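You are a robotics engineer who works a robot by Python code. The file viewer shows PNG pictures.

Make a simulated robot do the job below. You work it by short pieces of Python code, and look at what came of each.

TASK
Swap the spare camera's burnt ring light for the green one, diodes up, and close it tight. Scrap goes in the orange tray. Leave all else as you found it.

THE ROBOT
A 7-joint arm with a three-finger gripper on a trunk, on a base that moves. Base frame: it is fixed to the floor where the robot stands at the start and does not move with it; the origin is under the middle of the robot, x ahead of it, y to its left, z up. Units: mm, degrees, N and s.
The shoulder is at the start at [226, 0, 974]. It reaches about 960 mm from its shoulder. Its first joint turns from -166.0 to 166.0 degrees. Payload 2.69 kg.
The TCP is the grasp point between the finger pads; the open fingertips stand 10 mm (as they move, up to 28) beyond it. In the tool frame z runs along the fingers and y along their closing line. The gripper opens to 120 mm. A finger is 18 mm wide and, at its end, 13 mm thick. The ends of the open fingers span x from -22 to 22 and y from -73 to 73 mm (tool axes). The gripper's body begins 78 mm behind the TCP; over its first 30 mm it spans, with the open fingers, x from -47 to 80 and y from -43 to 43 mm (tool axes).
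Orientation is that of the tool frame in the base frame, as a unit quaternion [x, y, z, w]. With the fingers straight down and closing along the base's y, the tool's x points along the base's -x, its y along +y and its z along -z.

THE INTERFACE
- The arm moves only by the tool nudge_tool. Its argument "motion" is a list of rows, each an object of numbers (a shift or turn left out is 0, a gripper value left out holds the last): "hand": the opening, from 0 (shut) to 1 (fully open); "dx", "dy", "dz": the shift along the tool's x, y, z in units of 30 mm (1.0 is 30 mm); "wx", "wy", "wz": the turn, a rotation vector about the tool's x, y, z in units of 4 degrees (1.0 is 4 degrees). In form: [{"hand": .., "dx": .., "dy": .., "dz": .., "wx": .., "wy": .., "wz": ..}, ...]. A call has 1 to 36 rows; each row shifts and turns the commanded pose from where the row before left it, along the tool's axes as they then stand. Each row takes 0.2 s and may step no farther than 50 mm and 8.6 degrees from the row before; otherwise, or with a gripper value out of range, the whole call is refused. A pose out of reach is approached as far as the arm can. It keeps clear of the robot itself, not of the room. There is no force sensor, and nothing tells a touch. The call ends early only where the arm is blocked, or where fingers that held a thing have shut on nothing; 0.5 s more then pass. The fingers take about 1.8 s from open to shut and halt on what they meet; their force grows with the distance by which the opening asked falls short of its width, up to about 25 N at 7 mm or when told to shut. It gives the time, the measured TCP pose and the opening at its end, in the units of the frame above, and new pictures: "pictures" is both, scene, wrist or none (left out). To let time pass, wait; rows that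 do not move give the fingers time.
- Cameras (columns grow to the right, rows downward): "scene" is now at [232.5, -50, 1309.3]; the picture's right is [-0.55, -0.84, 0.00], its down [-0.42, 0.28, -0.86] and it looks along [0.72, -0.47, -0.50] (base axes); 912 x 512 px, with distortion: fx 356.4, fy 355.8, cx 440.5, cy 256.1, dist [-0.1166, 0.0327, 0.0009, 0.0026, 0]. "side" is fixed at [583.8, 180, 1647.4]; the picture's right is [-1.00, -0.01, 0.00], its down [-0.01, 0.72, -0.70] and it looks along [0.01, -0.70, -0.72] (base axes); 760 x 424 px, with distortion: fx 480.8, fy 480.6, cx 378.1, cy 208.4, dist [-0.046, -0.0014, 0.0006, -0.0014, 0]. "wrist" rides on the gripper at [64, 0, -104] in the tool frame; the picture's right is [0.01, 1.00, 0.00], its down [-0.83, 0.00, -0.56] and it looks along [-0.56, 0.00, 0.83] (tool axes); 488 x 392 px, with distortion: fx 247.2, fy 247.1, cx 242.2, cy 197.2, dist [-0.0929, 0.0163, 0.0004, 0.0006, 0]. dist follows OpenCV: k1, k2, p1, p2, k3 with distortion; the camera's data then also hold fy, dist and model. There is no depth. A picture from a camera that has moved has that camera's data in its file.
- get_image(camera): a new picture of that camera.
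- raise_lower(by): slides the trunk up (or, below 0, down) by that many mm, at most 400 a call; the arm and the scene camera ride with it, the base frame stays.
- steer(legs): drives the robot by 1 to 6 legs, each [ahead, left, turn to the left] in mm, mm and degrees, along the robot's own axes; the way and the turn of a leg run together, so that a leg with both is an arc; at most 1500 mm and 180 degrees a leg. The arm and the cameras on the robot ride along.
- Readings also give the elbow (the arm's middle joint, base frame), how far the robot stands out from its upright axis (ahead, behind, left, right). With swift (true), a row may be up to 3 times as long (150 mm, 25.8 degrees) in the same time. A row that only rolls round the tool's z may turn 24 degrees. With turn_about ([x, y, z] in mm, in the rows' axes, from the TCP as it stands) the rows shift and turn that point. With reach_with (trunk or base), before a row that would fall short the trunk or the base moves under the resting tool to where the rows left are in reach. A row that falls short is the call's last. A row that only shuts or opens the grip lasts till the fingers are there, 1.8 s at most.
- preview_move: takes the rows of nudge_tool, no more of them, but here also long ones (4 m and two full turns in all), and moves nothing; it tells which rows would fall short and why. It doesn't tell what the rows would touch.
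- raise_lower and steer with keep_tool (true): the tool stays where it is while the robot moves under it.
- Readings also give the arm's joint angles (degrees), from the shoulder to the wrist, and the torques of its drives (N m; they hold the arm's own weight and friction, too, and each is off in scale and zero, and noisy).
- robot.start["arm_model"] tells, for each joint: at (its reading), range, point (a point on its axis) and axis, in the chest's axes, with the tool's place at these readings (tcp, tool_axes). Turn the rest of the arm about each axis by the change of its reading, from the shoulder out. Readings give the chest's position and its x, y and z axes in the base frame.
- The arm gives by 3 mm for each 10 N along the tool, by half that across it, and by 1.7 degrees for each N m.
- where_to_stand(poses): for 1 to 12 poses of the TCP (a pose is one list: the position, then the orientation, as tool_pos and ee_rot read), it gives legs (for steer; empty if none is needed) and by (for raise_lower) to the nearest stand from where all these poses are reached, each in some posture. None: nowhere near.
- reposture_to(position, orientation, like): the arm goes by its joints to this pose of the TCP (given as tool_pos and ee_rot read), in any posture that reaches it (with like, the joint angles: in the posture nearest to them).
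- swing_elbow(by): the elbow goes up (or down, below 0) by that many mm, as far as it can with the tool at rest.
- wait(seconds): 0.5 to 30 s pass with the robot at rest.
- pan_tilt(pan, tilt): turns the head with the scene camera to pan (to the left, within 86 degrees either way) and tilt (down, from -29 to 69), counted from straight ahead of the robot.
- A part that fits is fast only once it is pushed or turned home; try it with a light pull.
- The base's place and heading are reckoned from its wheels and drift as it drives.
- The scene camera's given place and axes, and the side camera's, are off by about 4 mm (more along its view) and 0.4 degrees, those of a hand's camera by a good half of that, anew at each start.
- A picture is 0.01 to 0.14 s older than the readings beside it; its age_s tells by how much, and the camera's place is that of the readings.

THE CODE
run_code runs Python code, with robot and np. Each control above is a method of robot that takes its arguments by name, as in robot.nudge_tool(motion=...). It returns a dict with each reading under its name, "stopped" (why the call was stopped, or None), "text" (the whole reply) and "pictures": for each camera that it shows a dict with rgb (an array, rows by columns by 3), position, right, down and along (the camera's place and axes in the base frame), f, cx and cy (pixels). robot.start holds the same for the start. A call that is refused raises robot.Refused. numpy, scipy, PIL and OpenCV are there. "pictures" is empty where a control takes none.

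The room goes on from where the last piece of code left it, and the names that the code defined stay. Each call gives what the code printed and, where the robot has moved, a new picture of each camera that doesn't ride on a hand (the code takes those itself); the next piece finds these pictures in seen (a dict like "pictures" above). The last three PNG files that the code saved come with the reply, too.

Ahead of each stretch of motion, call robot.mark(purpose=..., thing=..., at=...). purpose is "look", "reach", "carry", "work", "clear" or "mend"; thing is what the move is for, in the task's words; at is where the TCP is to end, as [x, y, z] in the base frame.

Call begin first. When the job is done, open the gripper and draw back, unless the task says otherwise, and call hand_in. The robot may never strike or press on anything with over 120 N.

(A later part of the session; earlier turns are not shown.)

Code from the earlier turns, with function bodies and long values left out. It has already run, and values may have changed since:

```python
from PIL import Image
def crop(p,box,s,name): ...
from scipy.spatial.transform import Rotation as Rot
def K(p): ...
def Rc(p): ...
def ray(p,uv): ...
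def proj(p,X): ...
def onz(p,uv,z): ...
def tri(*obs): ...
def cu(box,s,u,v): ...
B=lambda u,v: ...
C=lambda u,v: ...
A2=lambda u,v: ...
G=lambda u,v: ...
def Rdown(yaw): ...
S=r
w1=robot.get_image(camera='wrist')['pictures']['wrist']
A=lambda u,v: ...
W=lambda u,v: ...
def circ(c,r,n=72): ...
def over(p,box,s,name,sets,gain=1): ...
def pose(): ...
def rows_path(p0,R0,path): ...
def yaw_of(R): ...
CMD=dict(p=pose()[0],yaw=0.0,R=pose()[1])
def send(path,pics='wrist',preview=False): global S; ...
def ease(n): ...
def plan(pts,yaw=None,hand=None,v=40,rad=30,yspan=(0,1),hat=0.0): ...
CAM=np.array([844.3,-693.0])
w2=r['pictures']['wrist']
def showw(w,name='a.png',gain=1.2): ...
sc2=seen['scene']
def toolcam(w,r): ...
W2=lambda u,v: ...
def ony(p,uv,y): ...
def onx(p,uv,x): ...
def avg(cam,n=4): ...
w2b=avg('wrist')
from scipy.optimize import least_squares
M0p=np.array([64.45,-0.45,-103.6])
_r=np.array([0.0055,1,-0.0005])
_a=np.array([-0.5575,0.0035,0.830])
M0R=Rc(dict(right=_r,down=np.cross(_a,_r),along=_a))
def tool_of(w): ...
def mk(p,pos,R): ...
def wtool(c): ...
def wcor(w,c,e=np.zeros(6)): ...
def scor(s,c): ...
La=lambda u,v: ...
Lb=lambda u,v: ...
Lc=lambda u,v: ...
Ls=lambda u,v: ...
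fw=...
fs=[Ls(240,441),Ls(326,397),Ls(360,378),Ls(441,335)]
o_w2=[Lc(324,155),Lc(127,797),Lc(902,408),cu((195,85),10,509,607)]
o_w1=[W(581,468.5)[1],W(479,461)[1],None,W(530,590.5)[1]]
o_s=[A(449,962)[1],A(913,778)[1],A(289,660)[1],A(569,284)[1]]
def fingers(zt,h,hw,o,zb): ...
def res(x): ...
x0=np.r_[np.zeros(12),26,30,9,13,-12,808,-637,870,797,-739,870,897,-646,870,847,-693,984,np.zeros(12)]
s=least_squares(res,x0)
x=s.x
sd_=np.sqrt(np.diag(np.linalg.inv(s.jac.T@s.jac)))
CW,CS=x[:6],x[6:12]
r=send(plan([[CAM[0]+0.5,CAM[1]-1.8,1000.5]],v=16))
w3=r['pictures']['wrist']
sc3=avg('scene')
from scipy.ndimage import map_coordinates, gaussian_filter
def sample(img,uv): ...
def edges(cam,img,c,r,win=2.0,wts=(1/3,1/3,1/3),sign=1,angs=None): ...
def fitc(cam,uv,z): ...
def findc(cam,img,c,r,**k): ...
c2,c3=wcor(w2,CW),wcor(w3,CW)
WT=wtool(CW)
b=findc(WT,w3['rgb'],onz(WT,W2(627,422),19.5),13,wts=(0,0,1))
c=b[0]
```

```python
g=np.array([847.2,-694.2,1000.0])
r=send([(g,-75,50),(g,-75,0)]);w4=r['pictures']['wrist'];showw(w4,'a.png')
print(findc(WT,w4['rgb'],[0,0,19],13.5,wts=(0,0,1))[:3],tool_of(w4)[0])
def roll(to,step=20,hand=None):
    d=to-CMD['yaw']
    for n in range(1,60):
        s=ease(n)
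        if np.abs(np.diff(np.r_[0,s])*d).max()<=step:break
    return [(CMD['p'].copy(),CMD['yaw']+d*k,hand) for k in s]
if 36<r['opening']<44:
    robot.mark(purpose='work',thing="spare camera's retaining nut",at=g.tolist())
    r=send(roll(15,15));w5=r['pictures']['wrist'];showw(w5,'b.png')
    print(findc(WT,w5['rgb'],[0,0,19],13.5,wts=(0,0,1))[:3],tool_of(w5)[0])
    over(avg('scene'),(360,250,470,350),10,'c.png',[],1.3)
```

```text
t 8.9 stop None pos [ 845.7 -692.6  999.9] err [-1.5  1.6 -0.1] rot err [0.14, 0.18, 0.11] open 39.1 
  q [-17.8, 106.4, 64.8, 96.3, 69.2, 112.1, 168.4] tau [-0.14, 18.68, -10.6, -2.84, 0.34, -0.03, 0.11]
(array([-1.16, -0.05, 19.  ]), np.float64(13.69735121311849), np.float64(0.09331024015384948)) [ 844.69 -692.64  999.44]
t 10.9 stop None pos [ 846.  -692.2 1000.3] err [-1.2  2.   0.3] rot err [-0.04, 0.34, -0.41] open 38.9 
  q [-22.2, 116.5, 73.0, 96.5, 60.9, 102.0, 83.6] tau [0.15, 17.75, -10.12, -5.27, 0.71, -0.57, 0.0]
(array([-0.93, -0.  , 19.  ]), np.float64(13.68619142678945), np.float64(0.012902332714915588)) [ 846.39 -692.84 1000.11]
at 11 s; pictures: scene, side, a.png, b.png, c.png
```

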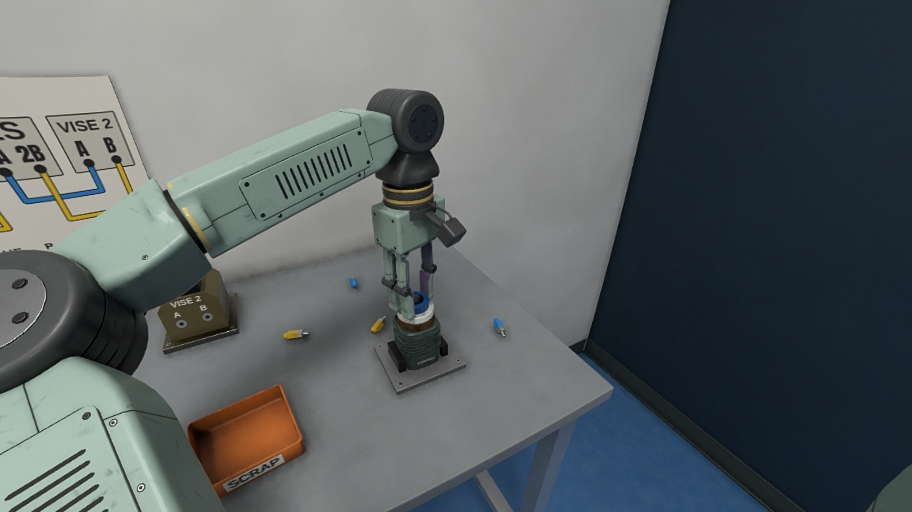

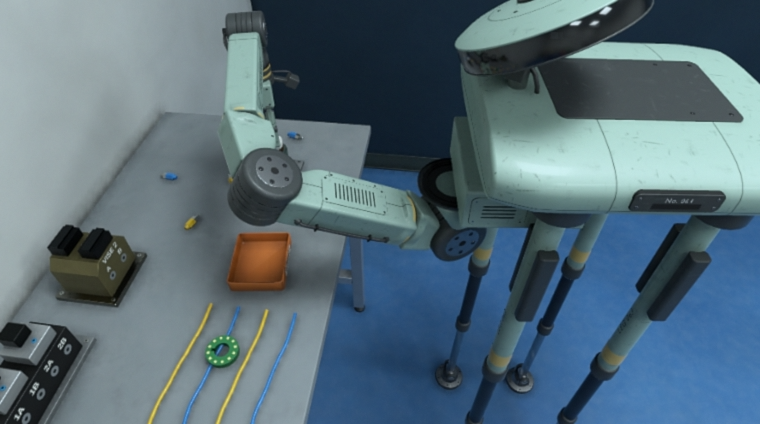

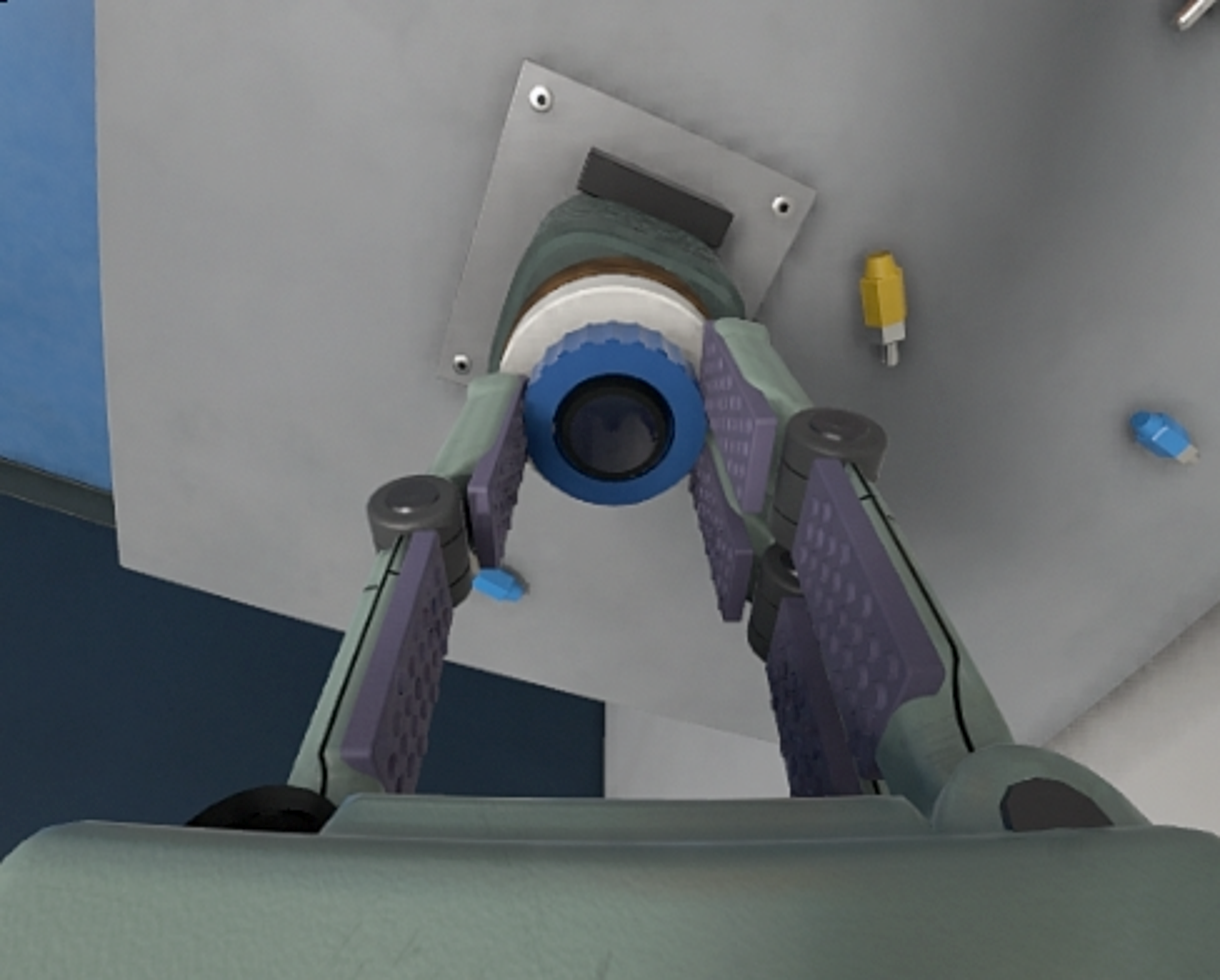

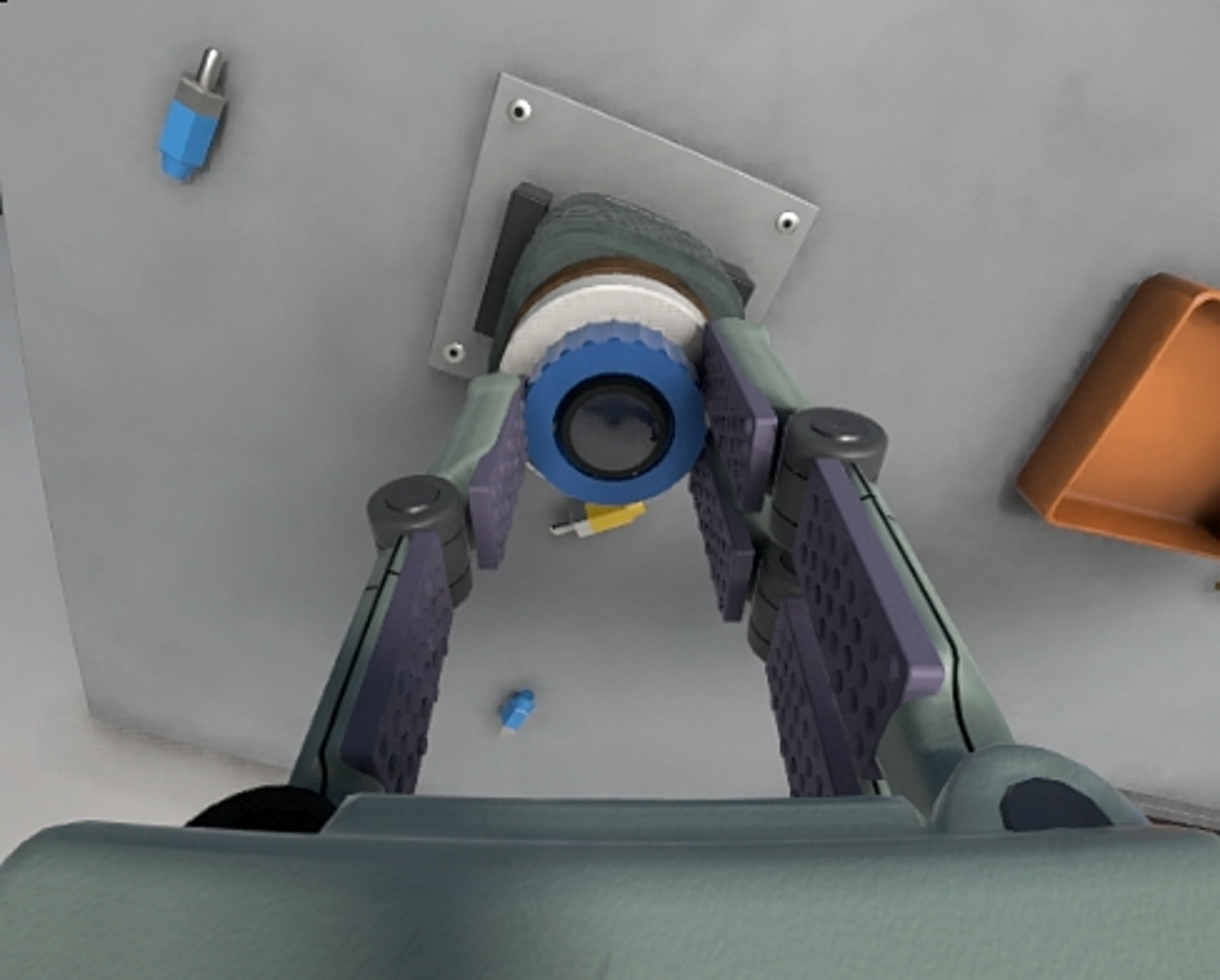

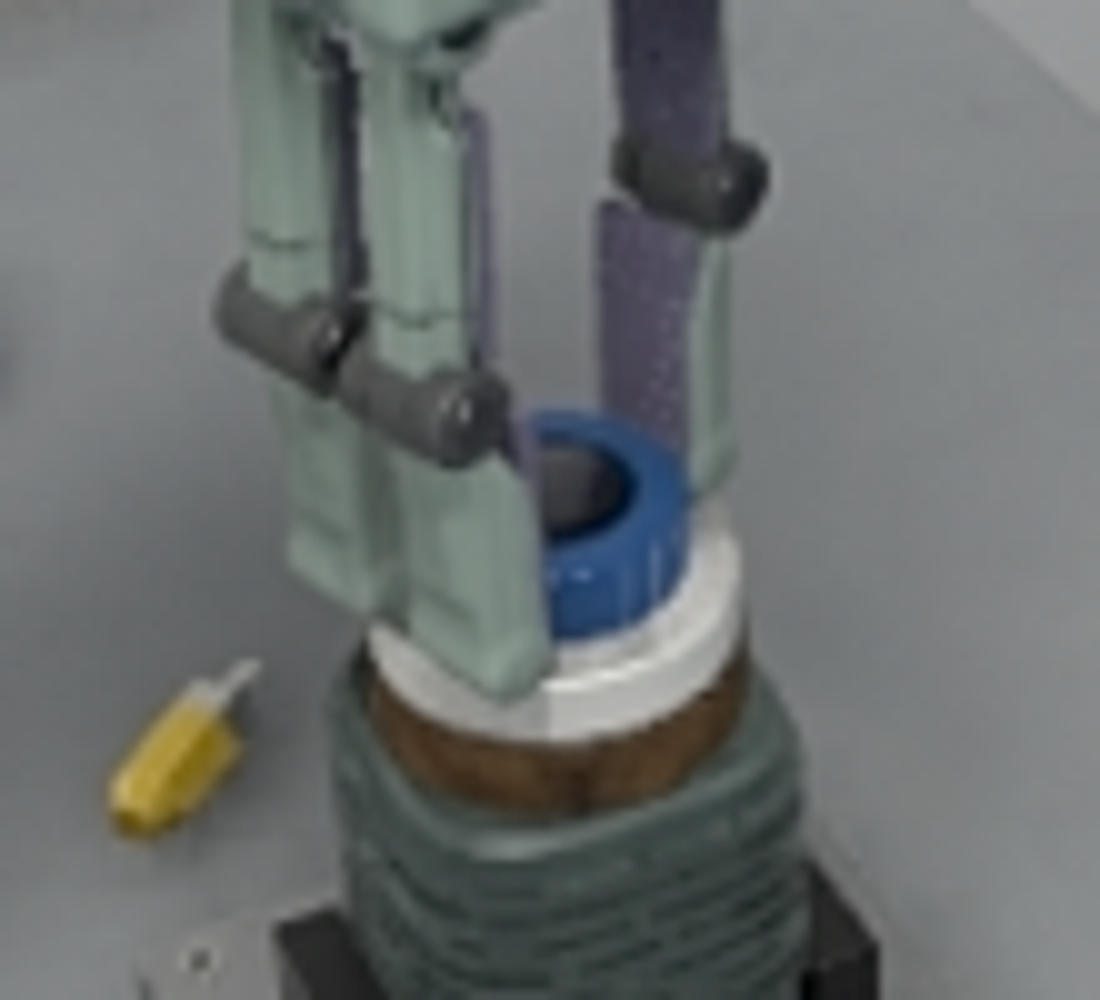

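```python
def side_by(ps,box,s,name,gain=1.5):
    ims=[np.array(Image.fromarray(p['rgb']).crop(box).resize((int((box[2]-box[0])*s),int((box[3]-box[1])*s)),Image.BICUBIC)) for p in ps]
    Image.fromarray((255*(np.hstack(ims)/255.)**(1/gain)).astype(np.uint8)).save(name)
side_by([w4,avg('wrist')],(195,95,297,210),8,'a.png',1.8)
print(S['text'])
def screw(to,p,step=21,hand=None):
    """a roll whose slow first and last rows carry the small shift"""
    p0=CMD['p'].copy();p=np.array(p,float);y0=CMD['yaw'];sg=np.sign(to-y0)
    mid=np.r_[p[:2],(p0[2]+p[2])/2]
    n=int(np.ceil((abs(to-y0)-16)/step))
    return [(mid,y0+8*sg,hand)]+[(mid,y,hand) for y in np.linspace(y0+8*sg,to-8*sg,n+1)[1:]]+[(p,to,hand)]
t=send(screw(250,[846,-693.4,1002]),preview=True)
```

```text
time: 10.9
tool_pos: [846.0, -692.2, 1000.3]
ee_rot: [-0.127, 0.992, 0.0, -0.003]
opening: 38.9
joint angles: [-22.2, 116.5, 73.0, 96.5, 60.9, 102.0, 83.6]
joint torques: [0.15, 17.75, -10.12, -5.27, 0.71, -0.57, 0.0]
elbow: [768.2, -351.0, 1145.4]
joints allow a turn about the tool's z of: [90.0, -260.0]
trunk travel left (down, up): [-551.0, 63.0]
robot x, y, heading: [233.0, -437.1, -0.4]
stands out: [664.0, 306.0, 306.0, 306.0]
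chest position: [359.1, -438.9, 974.0]
chest axes: [[1.0, -0.005, -0.0001], [0.005, 1.0, -0.0001], [0.0001, 0.0001, 1.0]]
head pan, tilt: [-33.1, 30.2]
13 every row is in reach
at 11 s; pictures: scene, side, a.png
```

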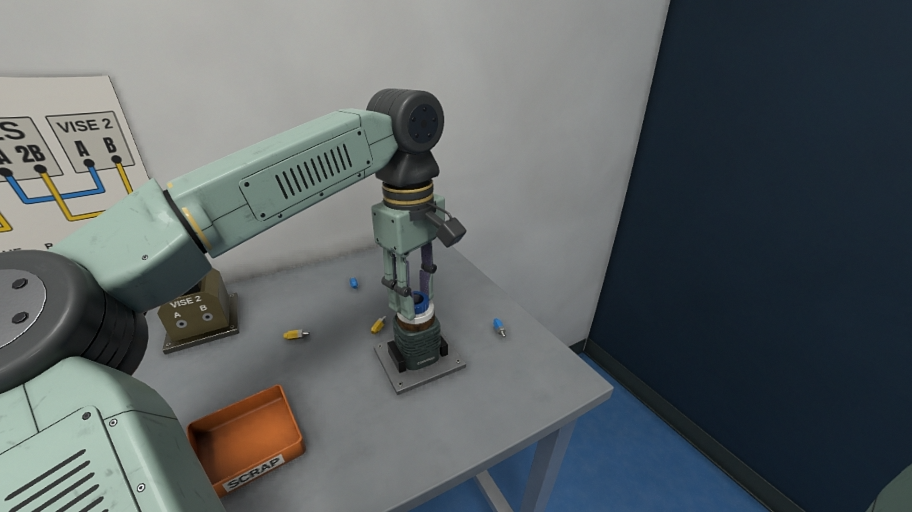

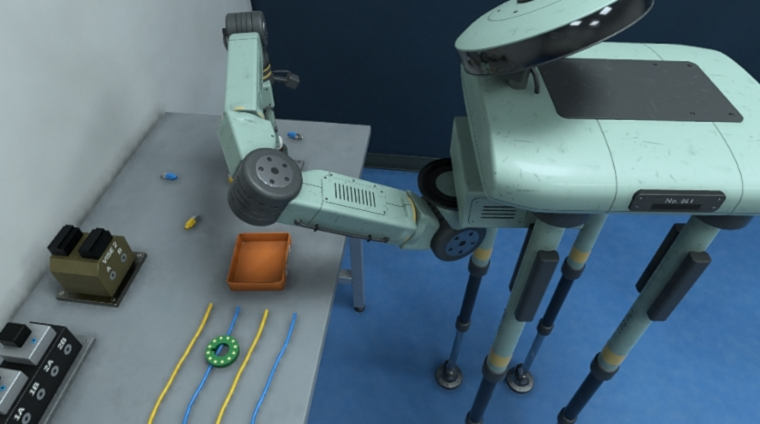

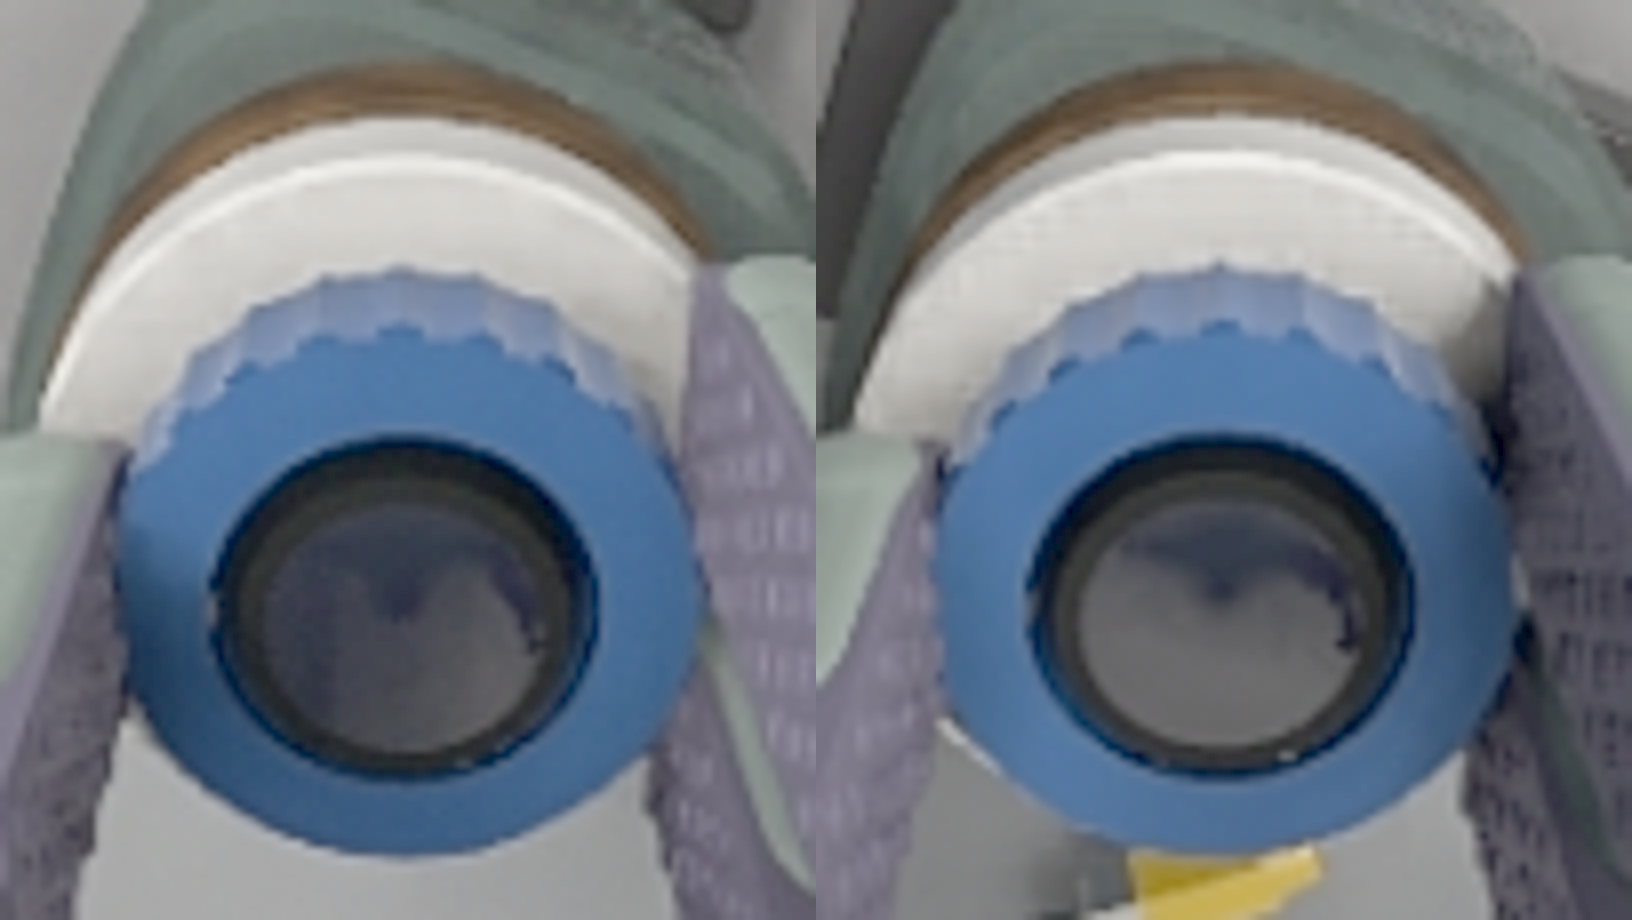

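```python
r=send(screw(240,[846,-693.4,1002.5]));w6=r['pictures']['wrist'];showw(w6,'a.png')
print(findc(WT,w6['rgb'],[0,0,19],13.5,wts=(0,0,1))[:3],tool_of(w6)[0])
side_by([w5,w6],(195,95,297,210),8,'b.png',1.8)
over(avg('scene'),(360,250,470,350),10,'c.png',[],1.3);print(r['text'])
```

```text
t 13.6 stop None pos [ 846.  -693.2 1002.1] err [ 0.   0.2 -0.4] rot err [-0.0, -0.0, -0.25] open 38.9 
  q [-21.8, 116.2, 72.6, 96.5, 61.3, 102.6, -142.0] tau [-0.08, 18.22, -11.14, -5.02, -0.02, -0.25, -0.01]
(array([-0.92, -0.03, 19.  ]), np.float64(13.66998631073337), np.float64(0.07976356578138155)) [ 844.7  -693.15 1001.14]
time: 13.6
tool_pos: [846.0, -693.2, 1002.1]
ee_rot: [0.867, 0.498, 0.0, 0.0]
opening: 38.9
joint angles: [-21.8, 116.2, 72.6, 96.5, 61.3, 102.6, -142.0]
joint torques: [-0.08, 18.22, -11.14, -5.02, -0.02, -0.25, -0.01]
elbow: [768.3, -351.9, 1142.4]
joints allow a turn about the tool's z of: [320.0, -30.0]
trunk travel left (down, up): [-551.0, 63.0]
robot x, y, heading: [233.0, -437.0, -0.4]
stands out: [667.0, 306.0, 306.0, 306.0]
chest position: [359.1, -438.9, 973.7]
chest axes: [[1.0, -0.0048, -0.0002], [0.0048, 1.0, 0.0001], [0.0002, -0.0001, 1.0]]
head pan, tilt: [-33.1, 30.2]
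at 14 s; pictures: scene, side, a.png, b.png, c.png
```

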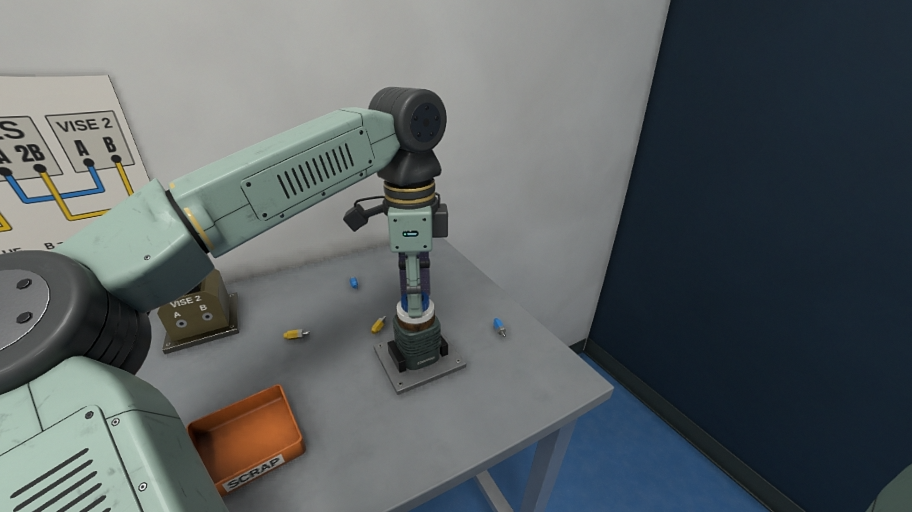

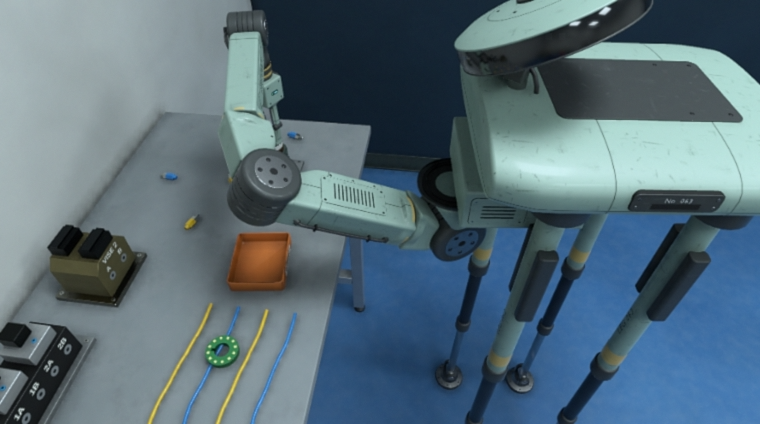

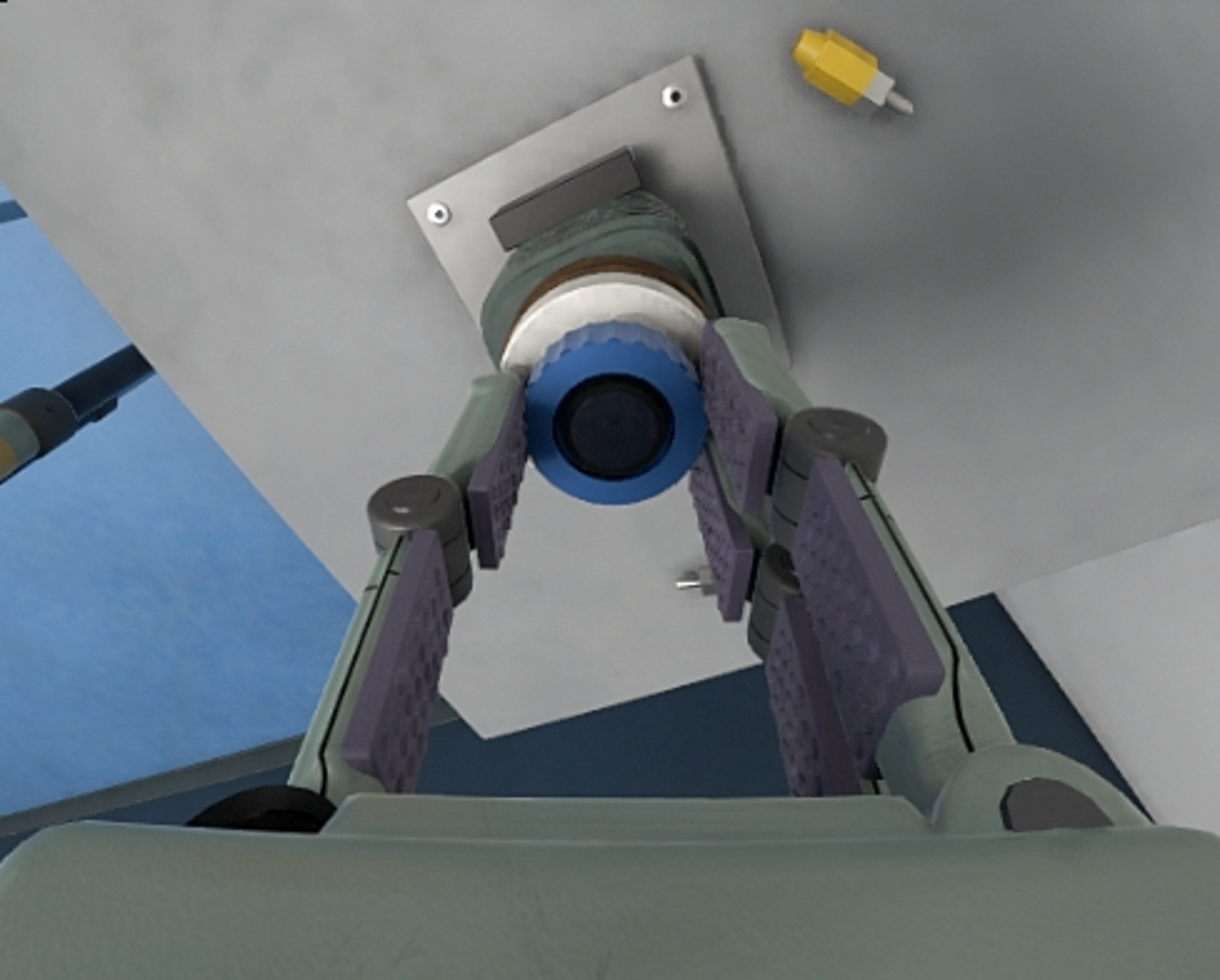

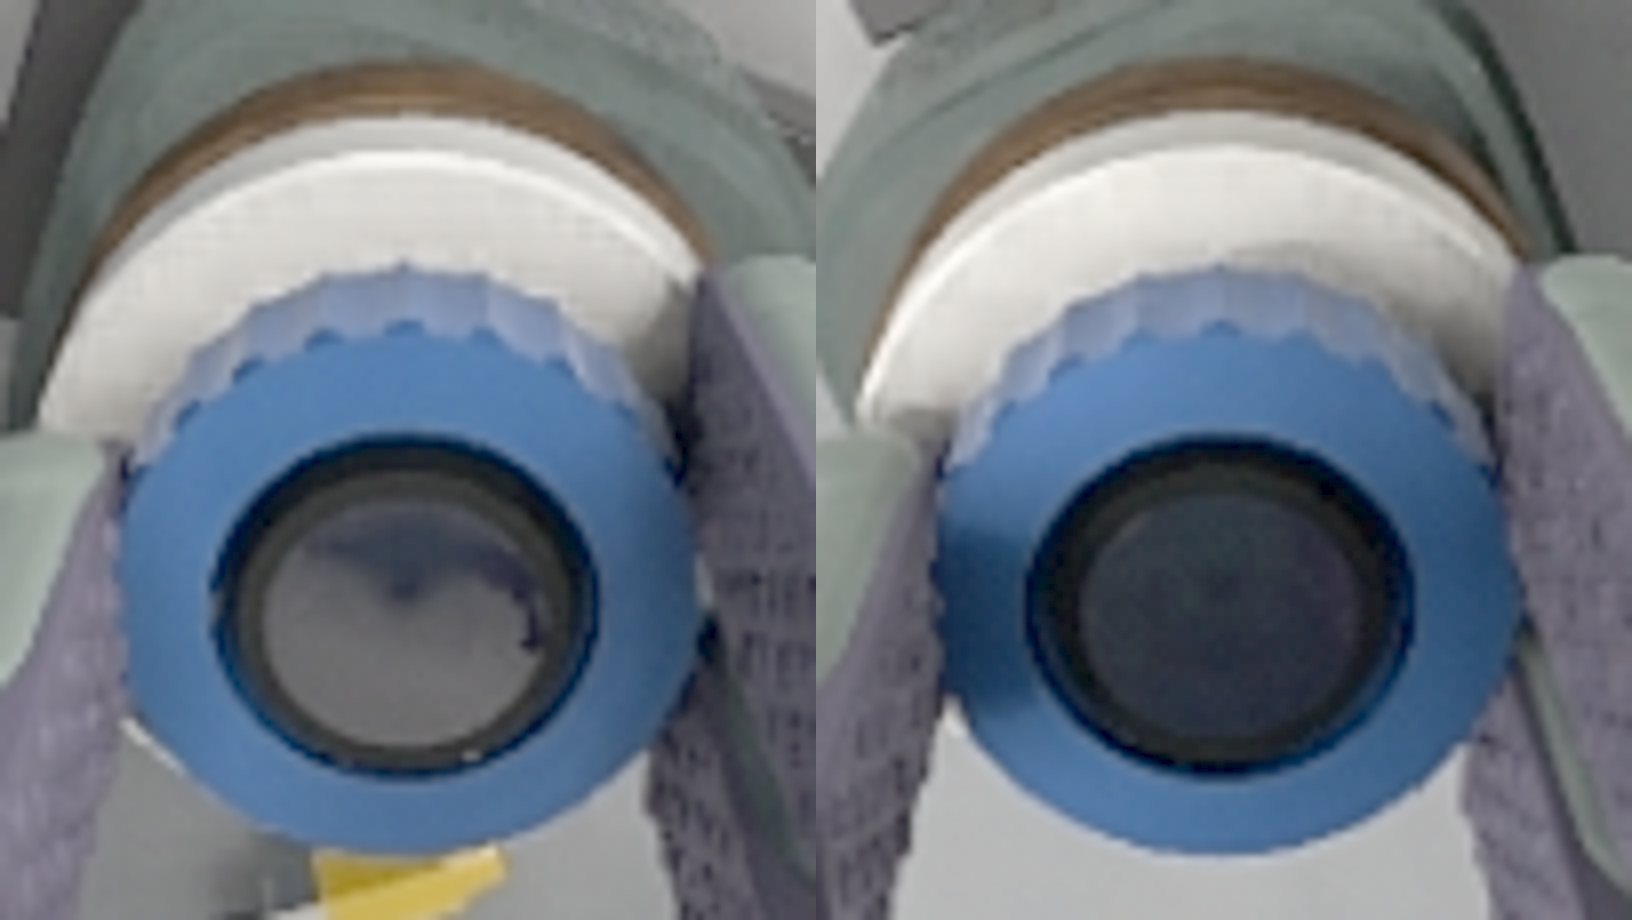

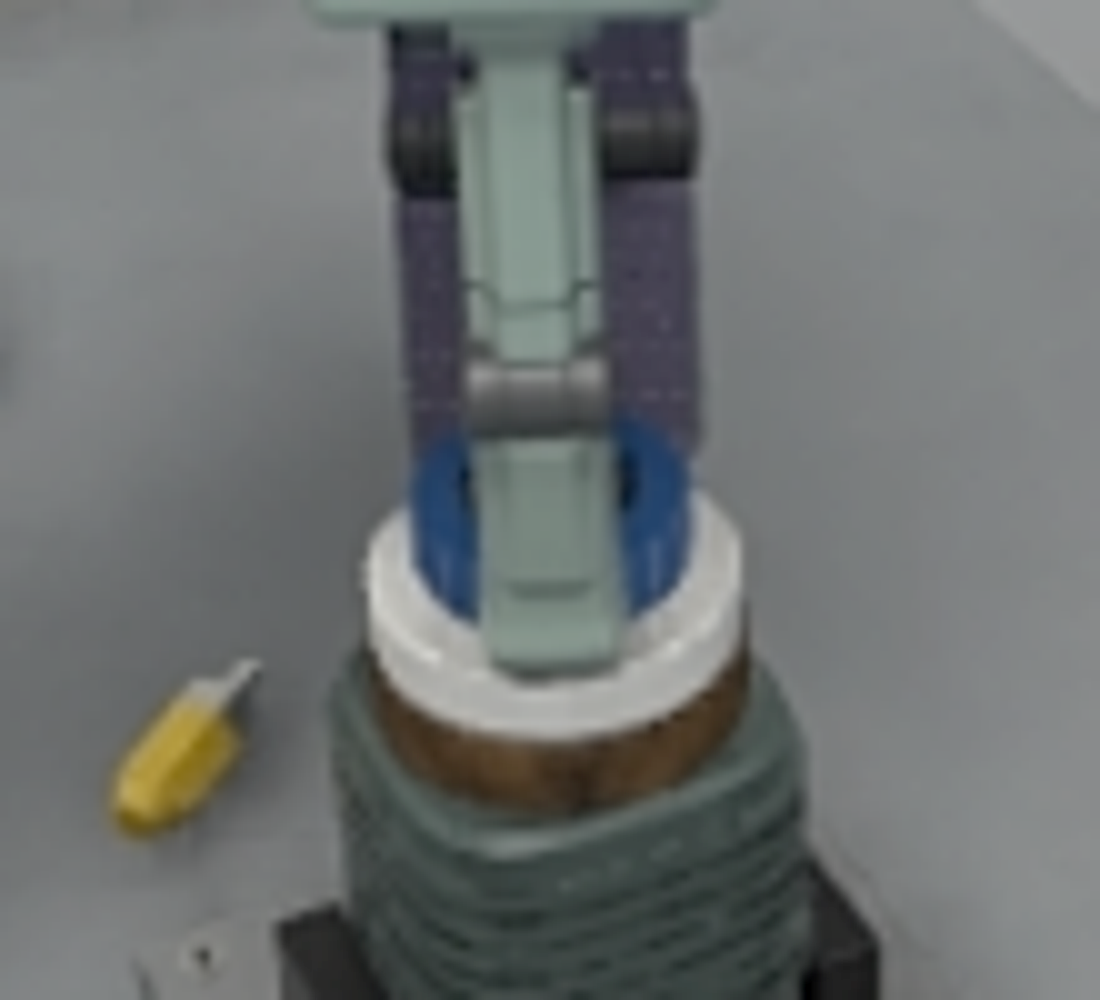

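```python
r=send(plan([[846,-693.4,1006.5]],yaw=262));w7=r['pictures']['wrist']
print(findc(WT,w7['rgb'],[0,0,19],13.5,wts=(0,0,1))[:3],tool_of(w7)[0])
side_by([w6,w7],(195,95,297,210),8,'b.png',1.8)
over(avg('scene'),(360,250,470,350),10,'c.png',[],1.3)
```

```text
t 14.6 stop None pos [ 846.3 -693.3 1002.2] err [ 0.3  0.1 -4.3] rot err [0.17, 0.15, -0.03] open 38.9 
  q [-22.8, 119.2, 74.8, 96.4, 58.7, 100.1, -162.5] tau [-0.36, 21.11, -15.26, -8.42, 0.65, -0.18, -0.02]
(array([-0.93, -0.04, 19.  ]), np.float64(13.670202799370037), np.float64(0.005242824685118386)) [ 846.35 -694.01 1001.76]
at 15 s; pictures: scene, side, b.png, c.png
```

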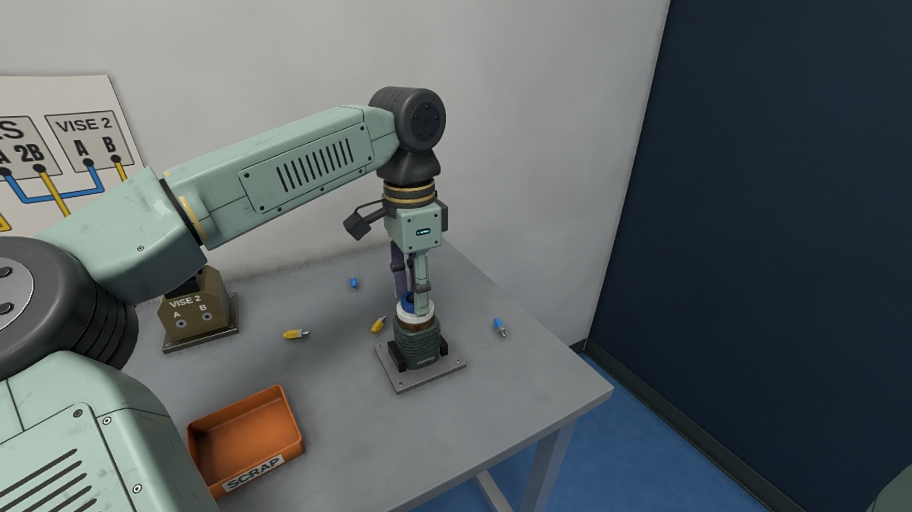

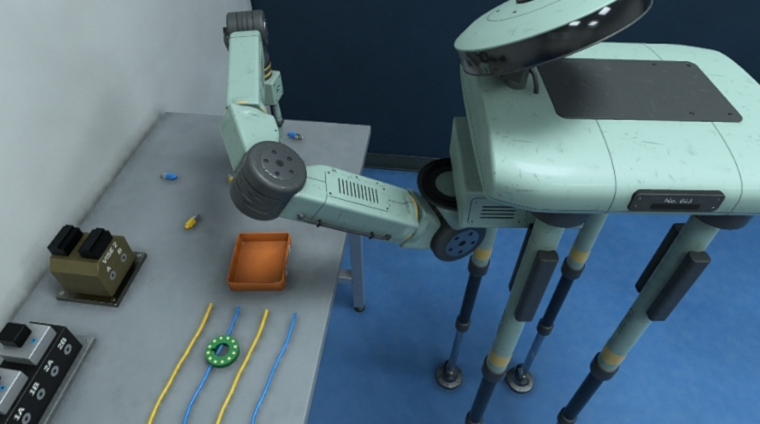

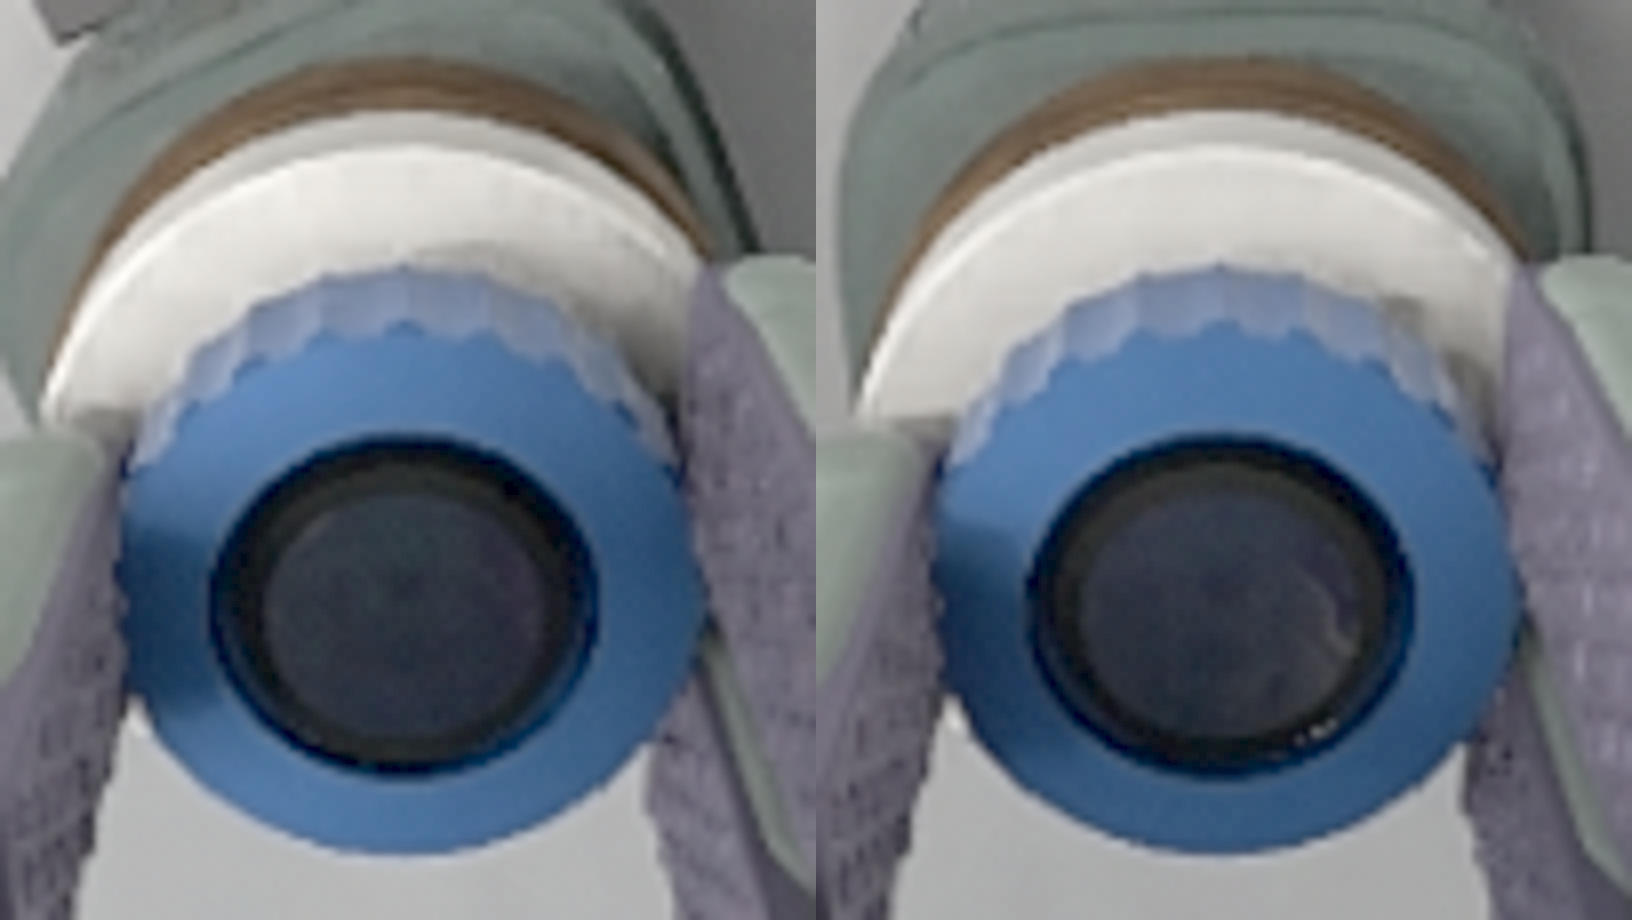

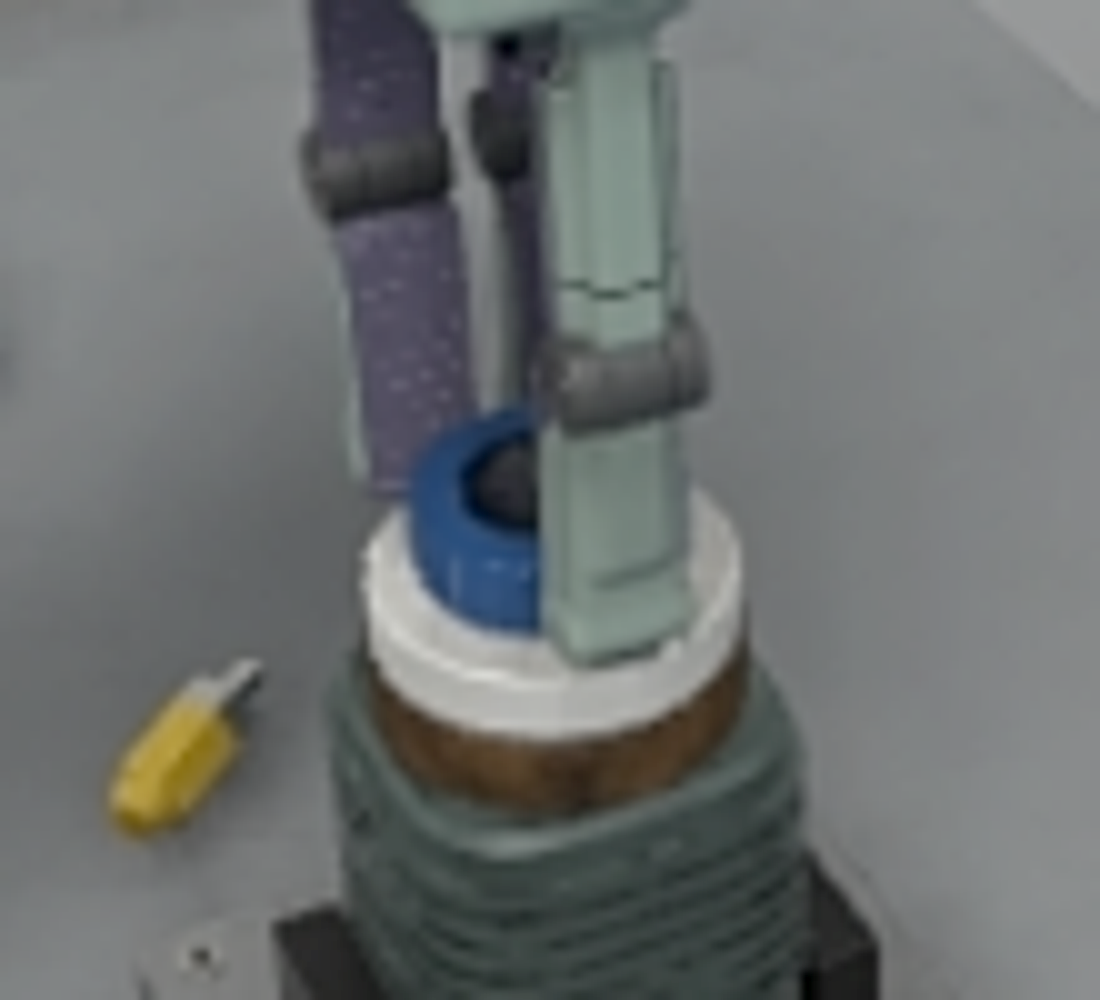

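```python
AX=np.array([846,-693.4])
def regrip(z,to,op=52):
    g=np.array([*AX,z]);y0=CMD['yaw']
    path=[(g,y0,None),(g,y0,op)]
    n=int(np.ceil(abs(to-y0)/23))
    path+=[(g,y,None) for y in np.linspace(y0,to,n+1)[1:]]+[(g,to,0)]
    return send(path)
r=regrip(1001.5,-68);w8=r['pictures']['wrist']
print(findc(WT,w8['rgb'],[0,0,19],13.5,wts=(0,0,1))[:3],tool_of(w8)[0])
if 36<r['opening']<44 and not r['stopped']:
    r=send(screw(100,[*AX,1006]));w9=r['pictures']['wrist'];print(tool_of(w9)[0])
    side_by([w8,w9],(195,95,297,210),8,'b.png',1.8);showw(w9)
```

```text
t 19.7 stop None pos [ 845.5 -693.1 1003.5] err [-0.5  0.3  2. ] rot err [-0.09, 0.06, -0.24] open 40.6 
  q [-17.8, 106.9, 64.7, 96.1, 69.0, 112.0, 161.6] tau [0.08, 16.11, -8.26, -1.48, 0.0, -0.03, -0.06]
(array([ 0.58,  0.68, 19.  ]), np.float64(13.345845912121383), np.float64(0.004585228972403321)) [ 845.75 -694.04 1003.34]
t 22.1 stop None pos [ 847.  -692.2 1004.3] err [ 1.   1.2 -1.7] rot err [0.57, -0.03, 0.23] open 40.6 
  q [-21.9, 117.4, 73.2, 95.9, 60.4, 102.4, -1.8] tau [2.47, 17.59, -11.61, -4.09, -0.63, -1.12, 0.08]
[ 845.53 -690.7  1005.13]
at 22 s; pictures: scene, side, b.png, a.png
```

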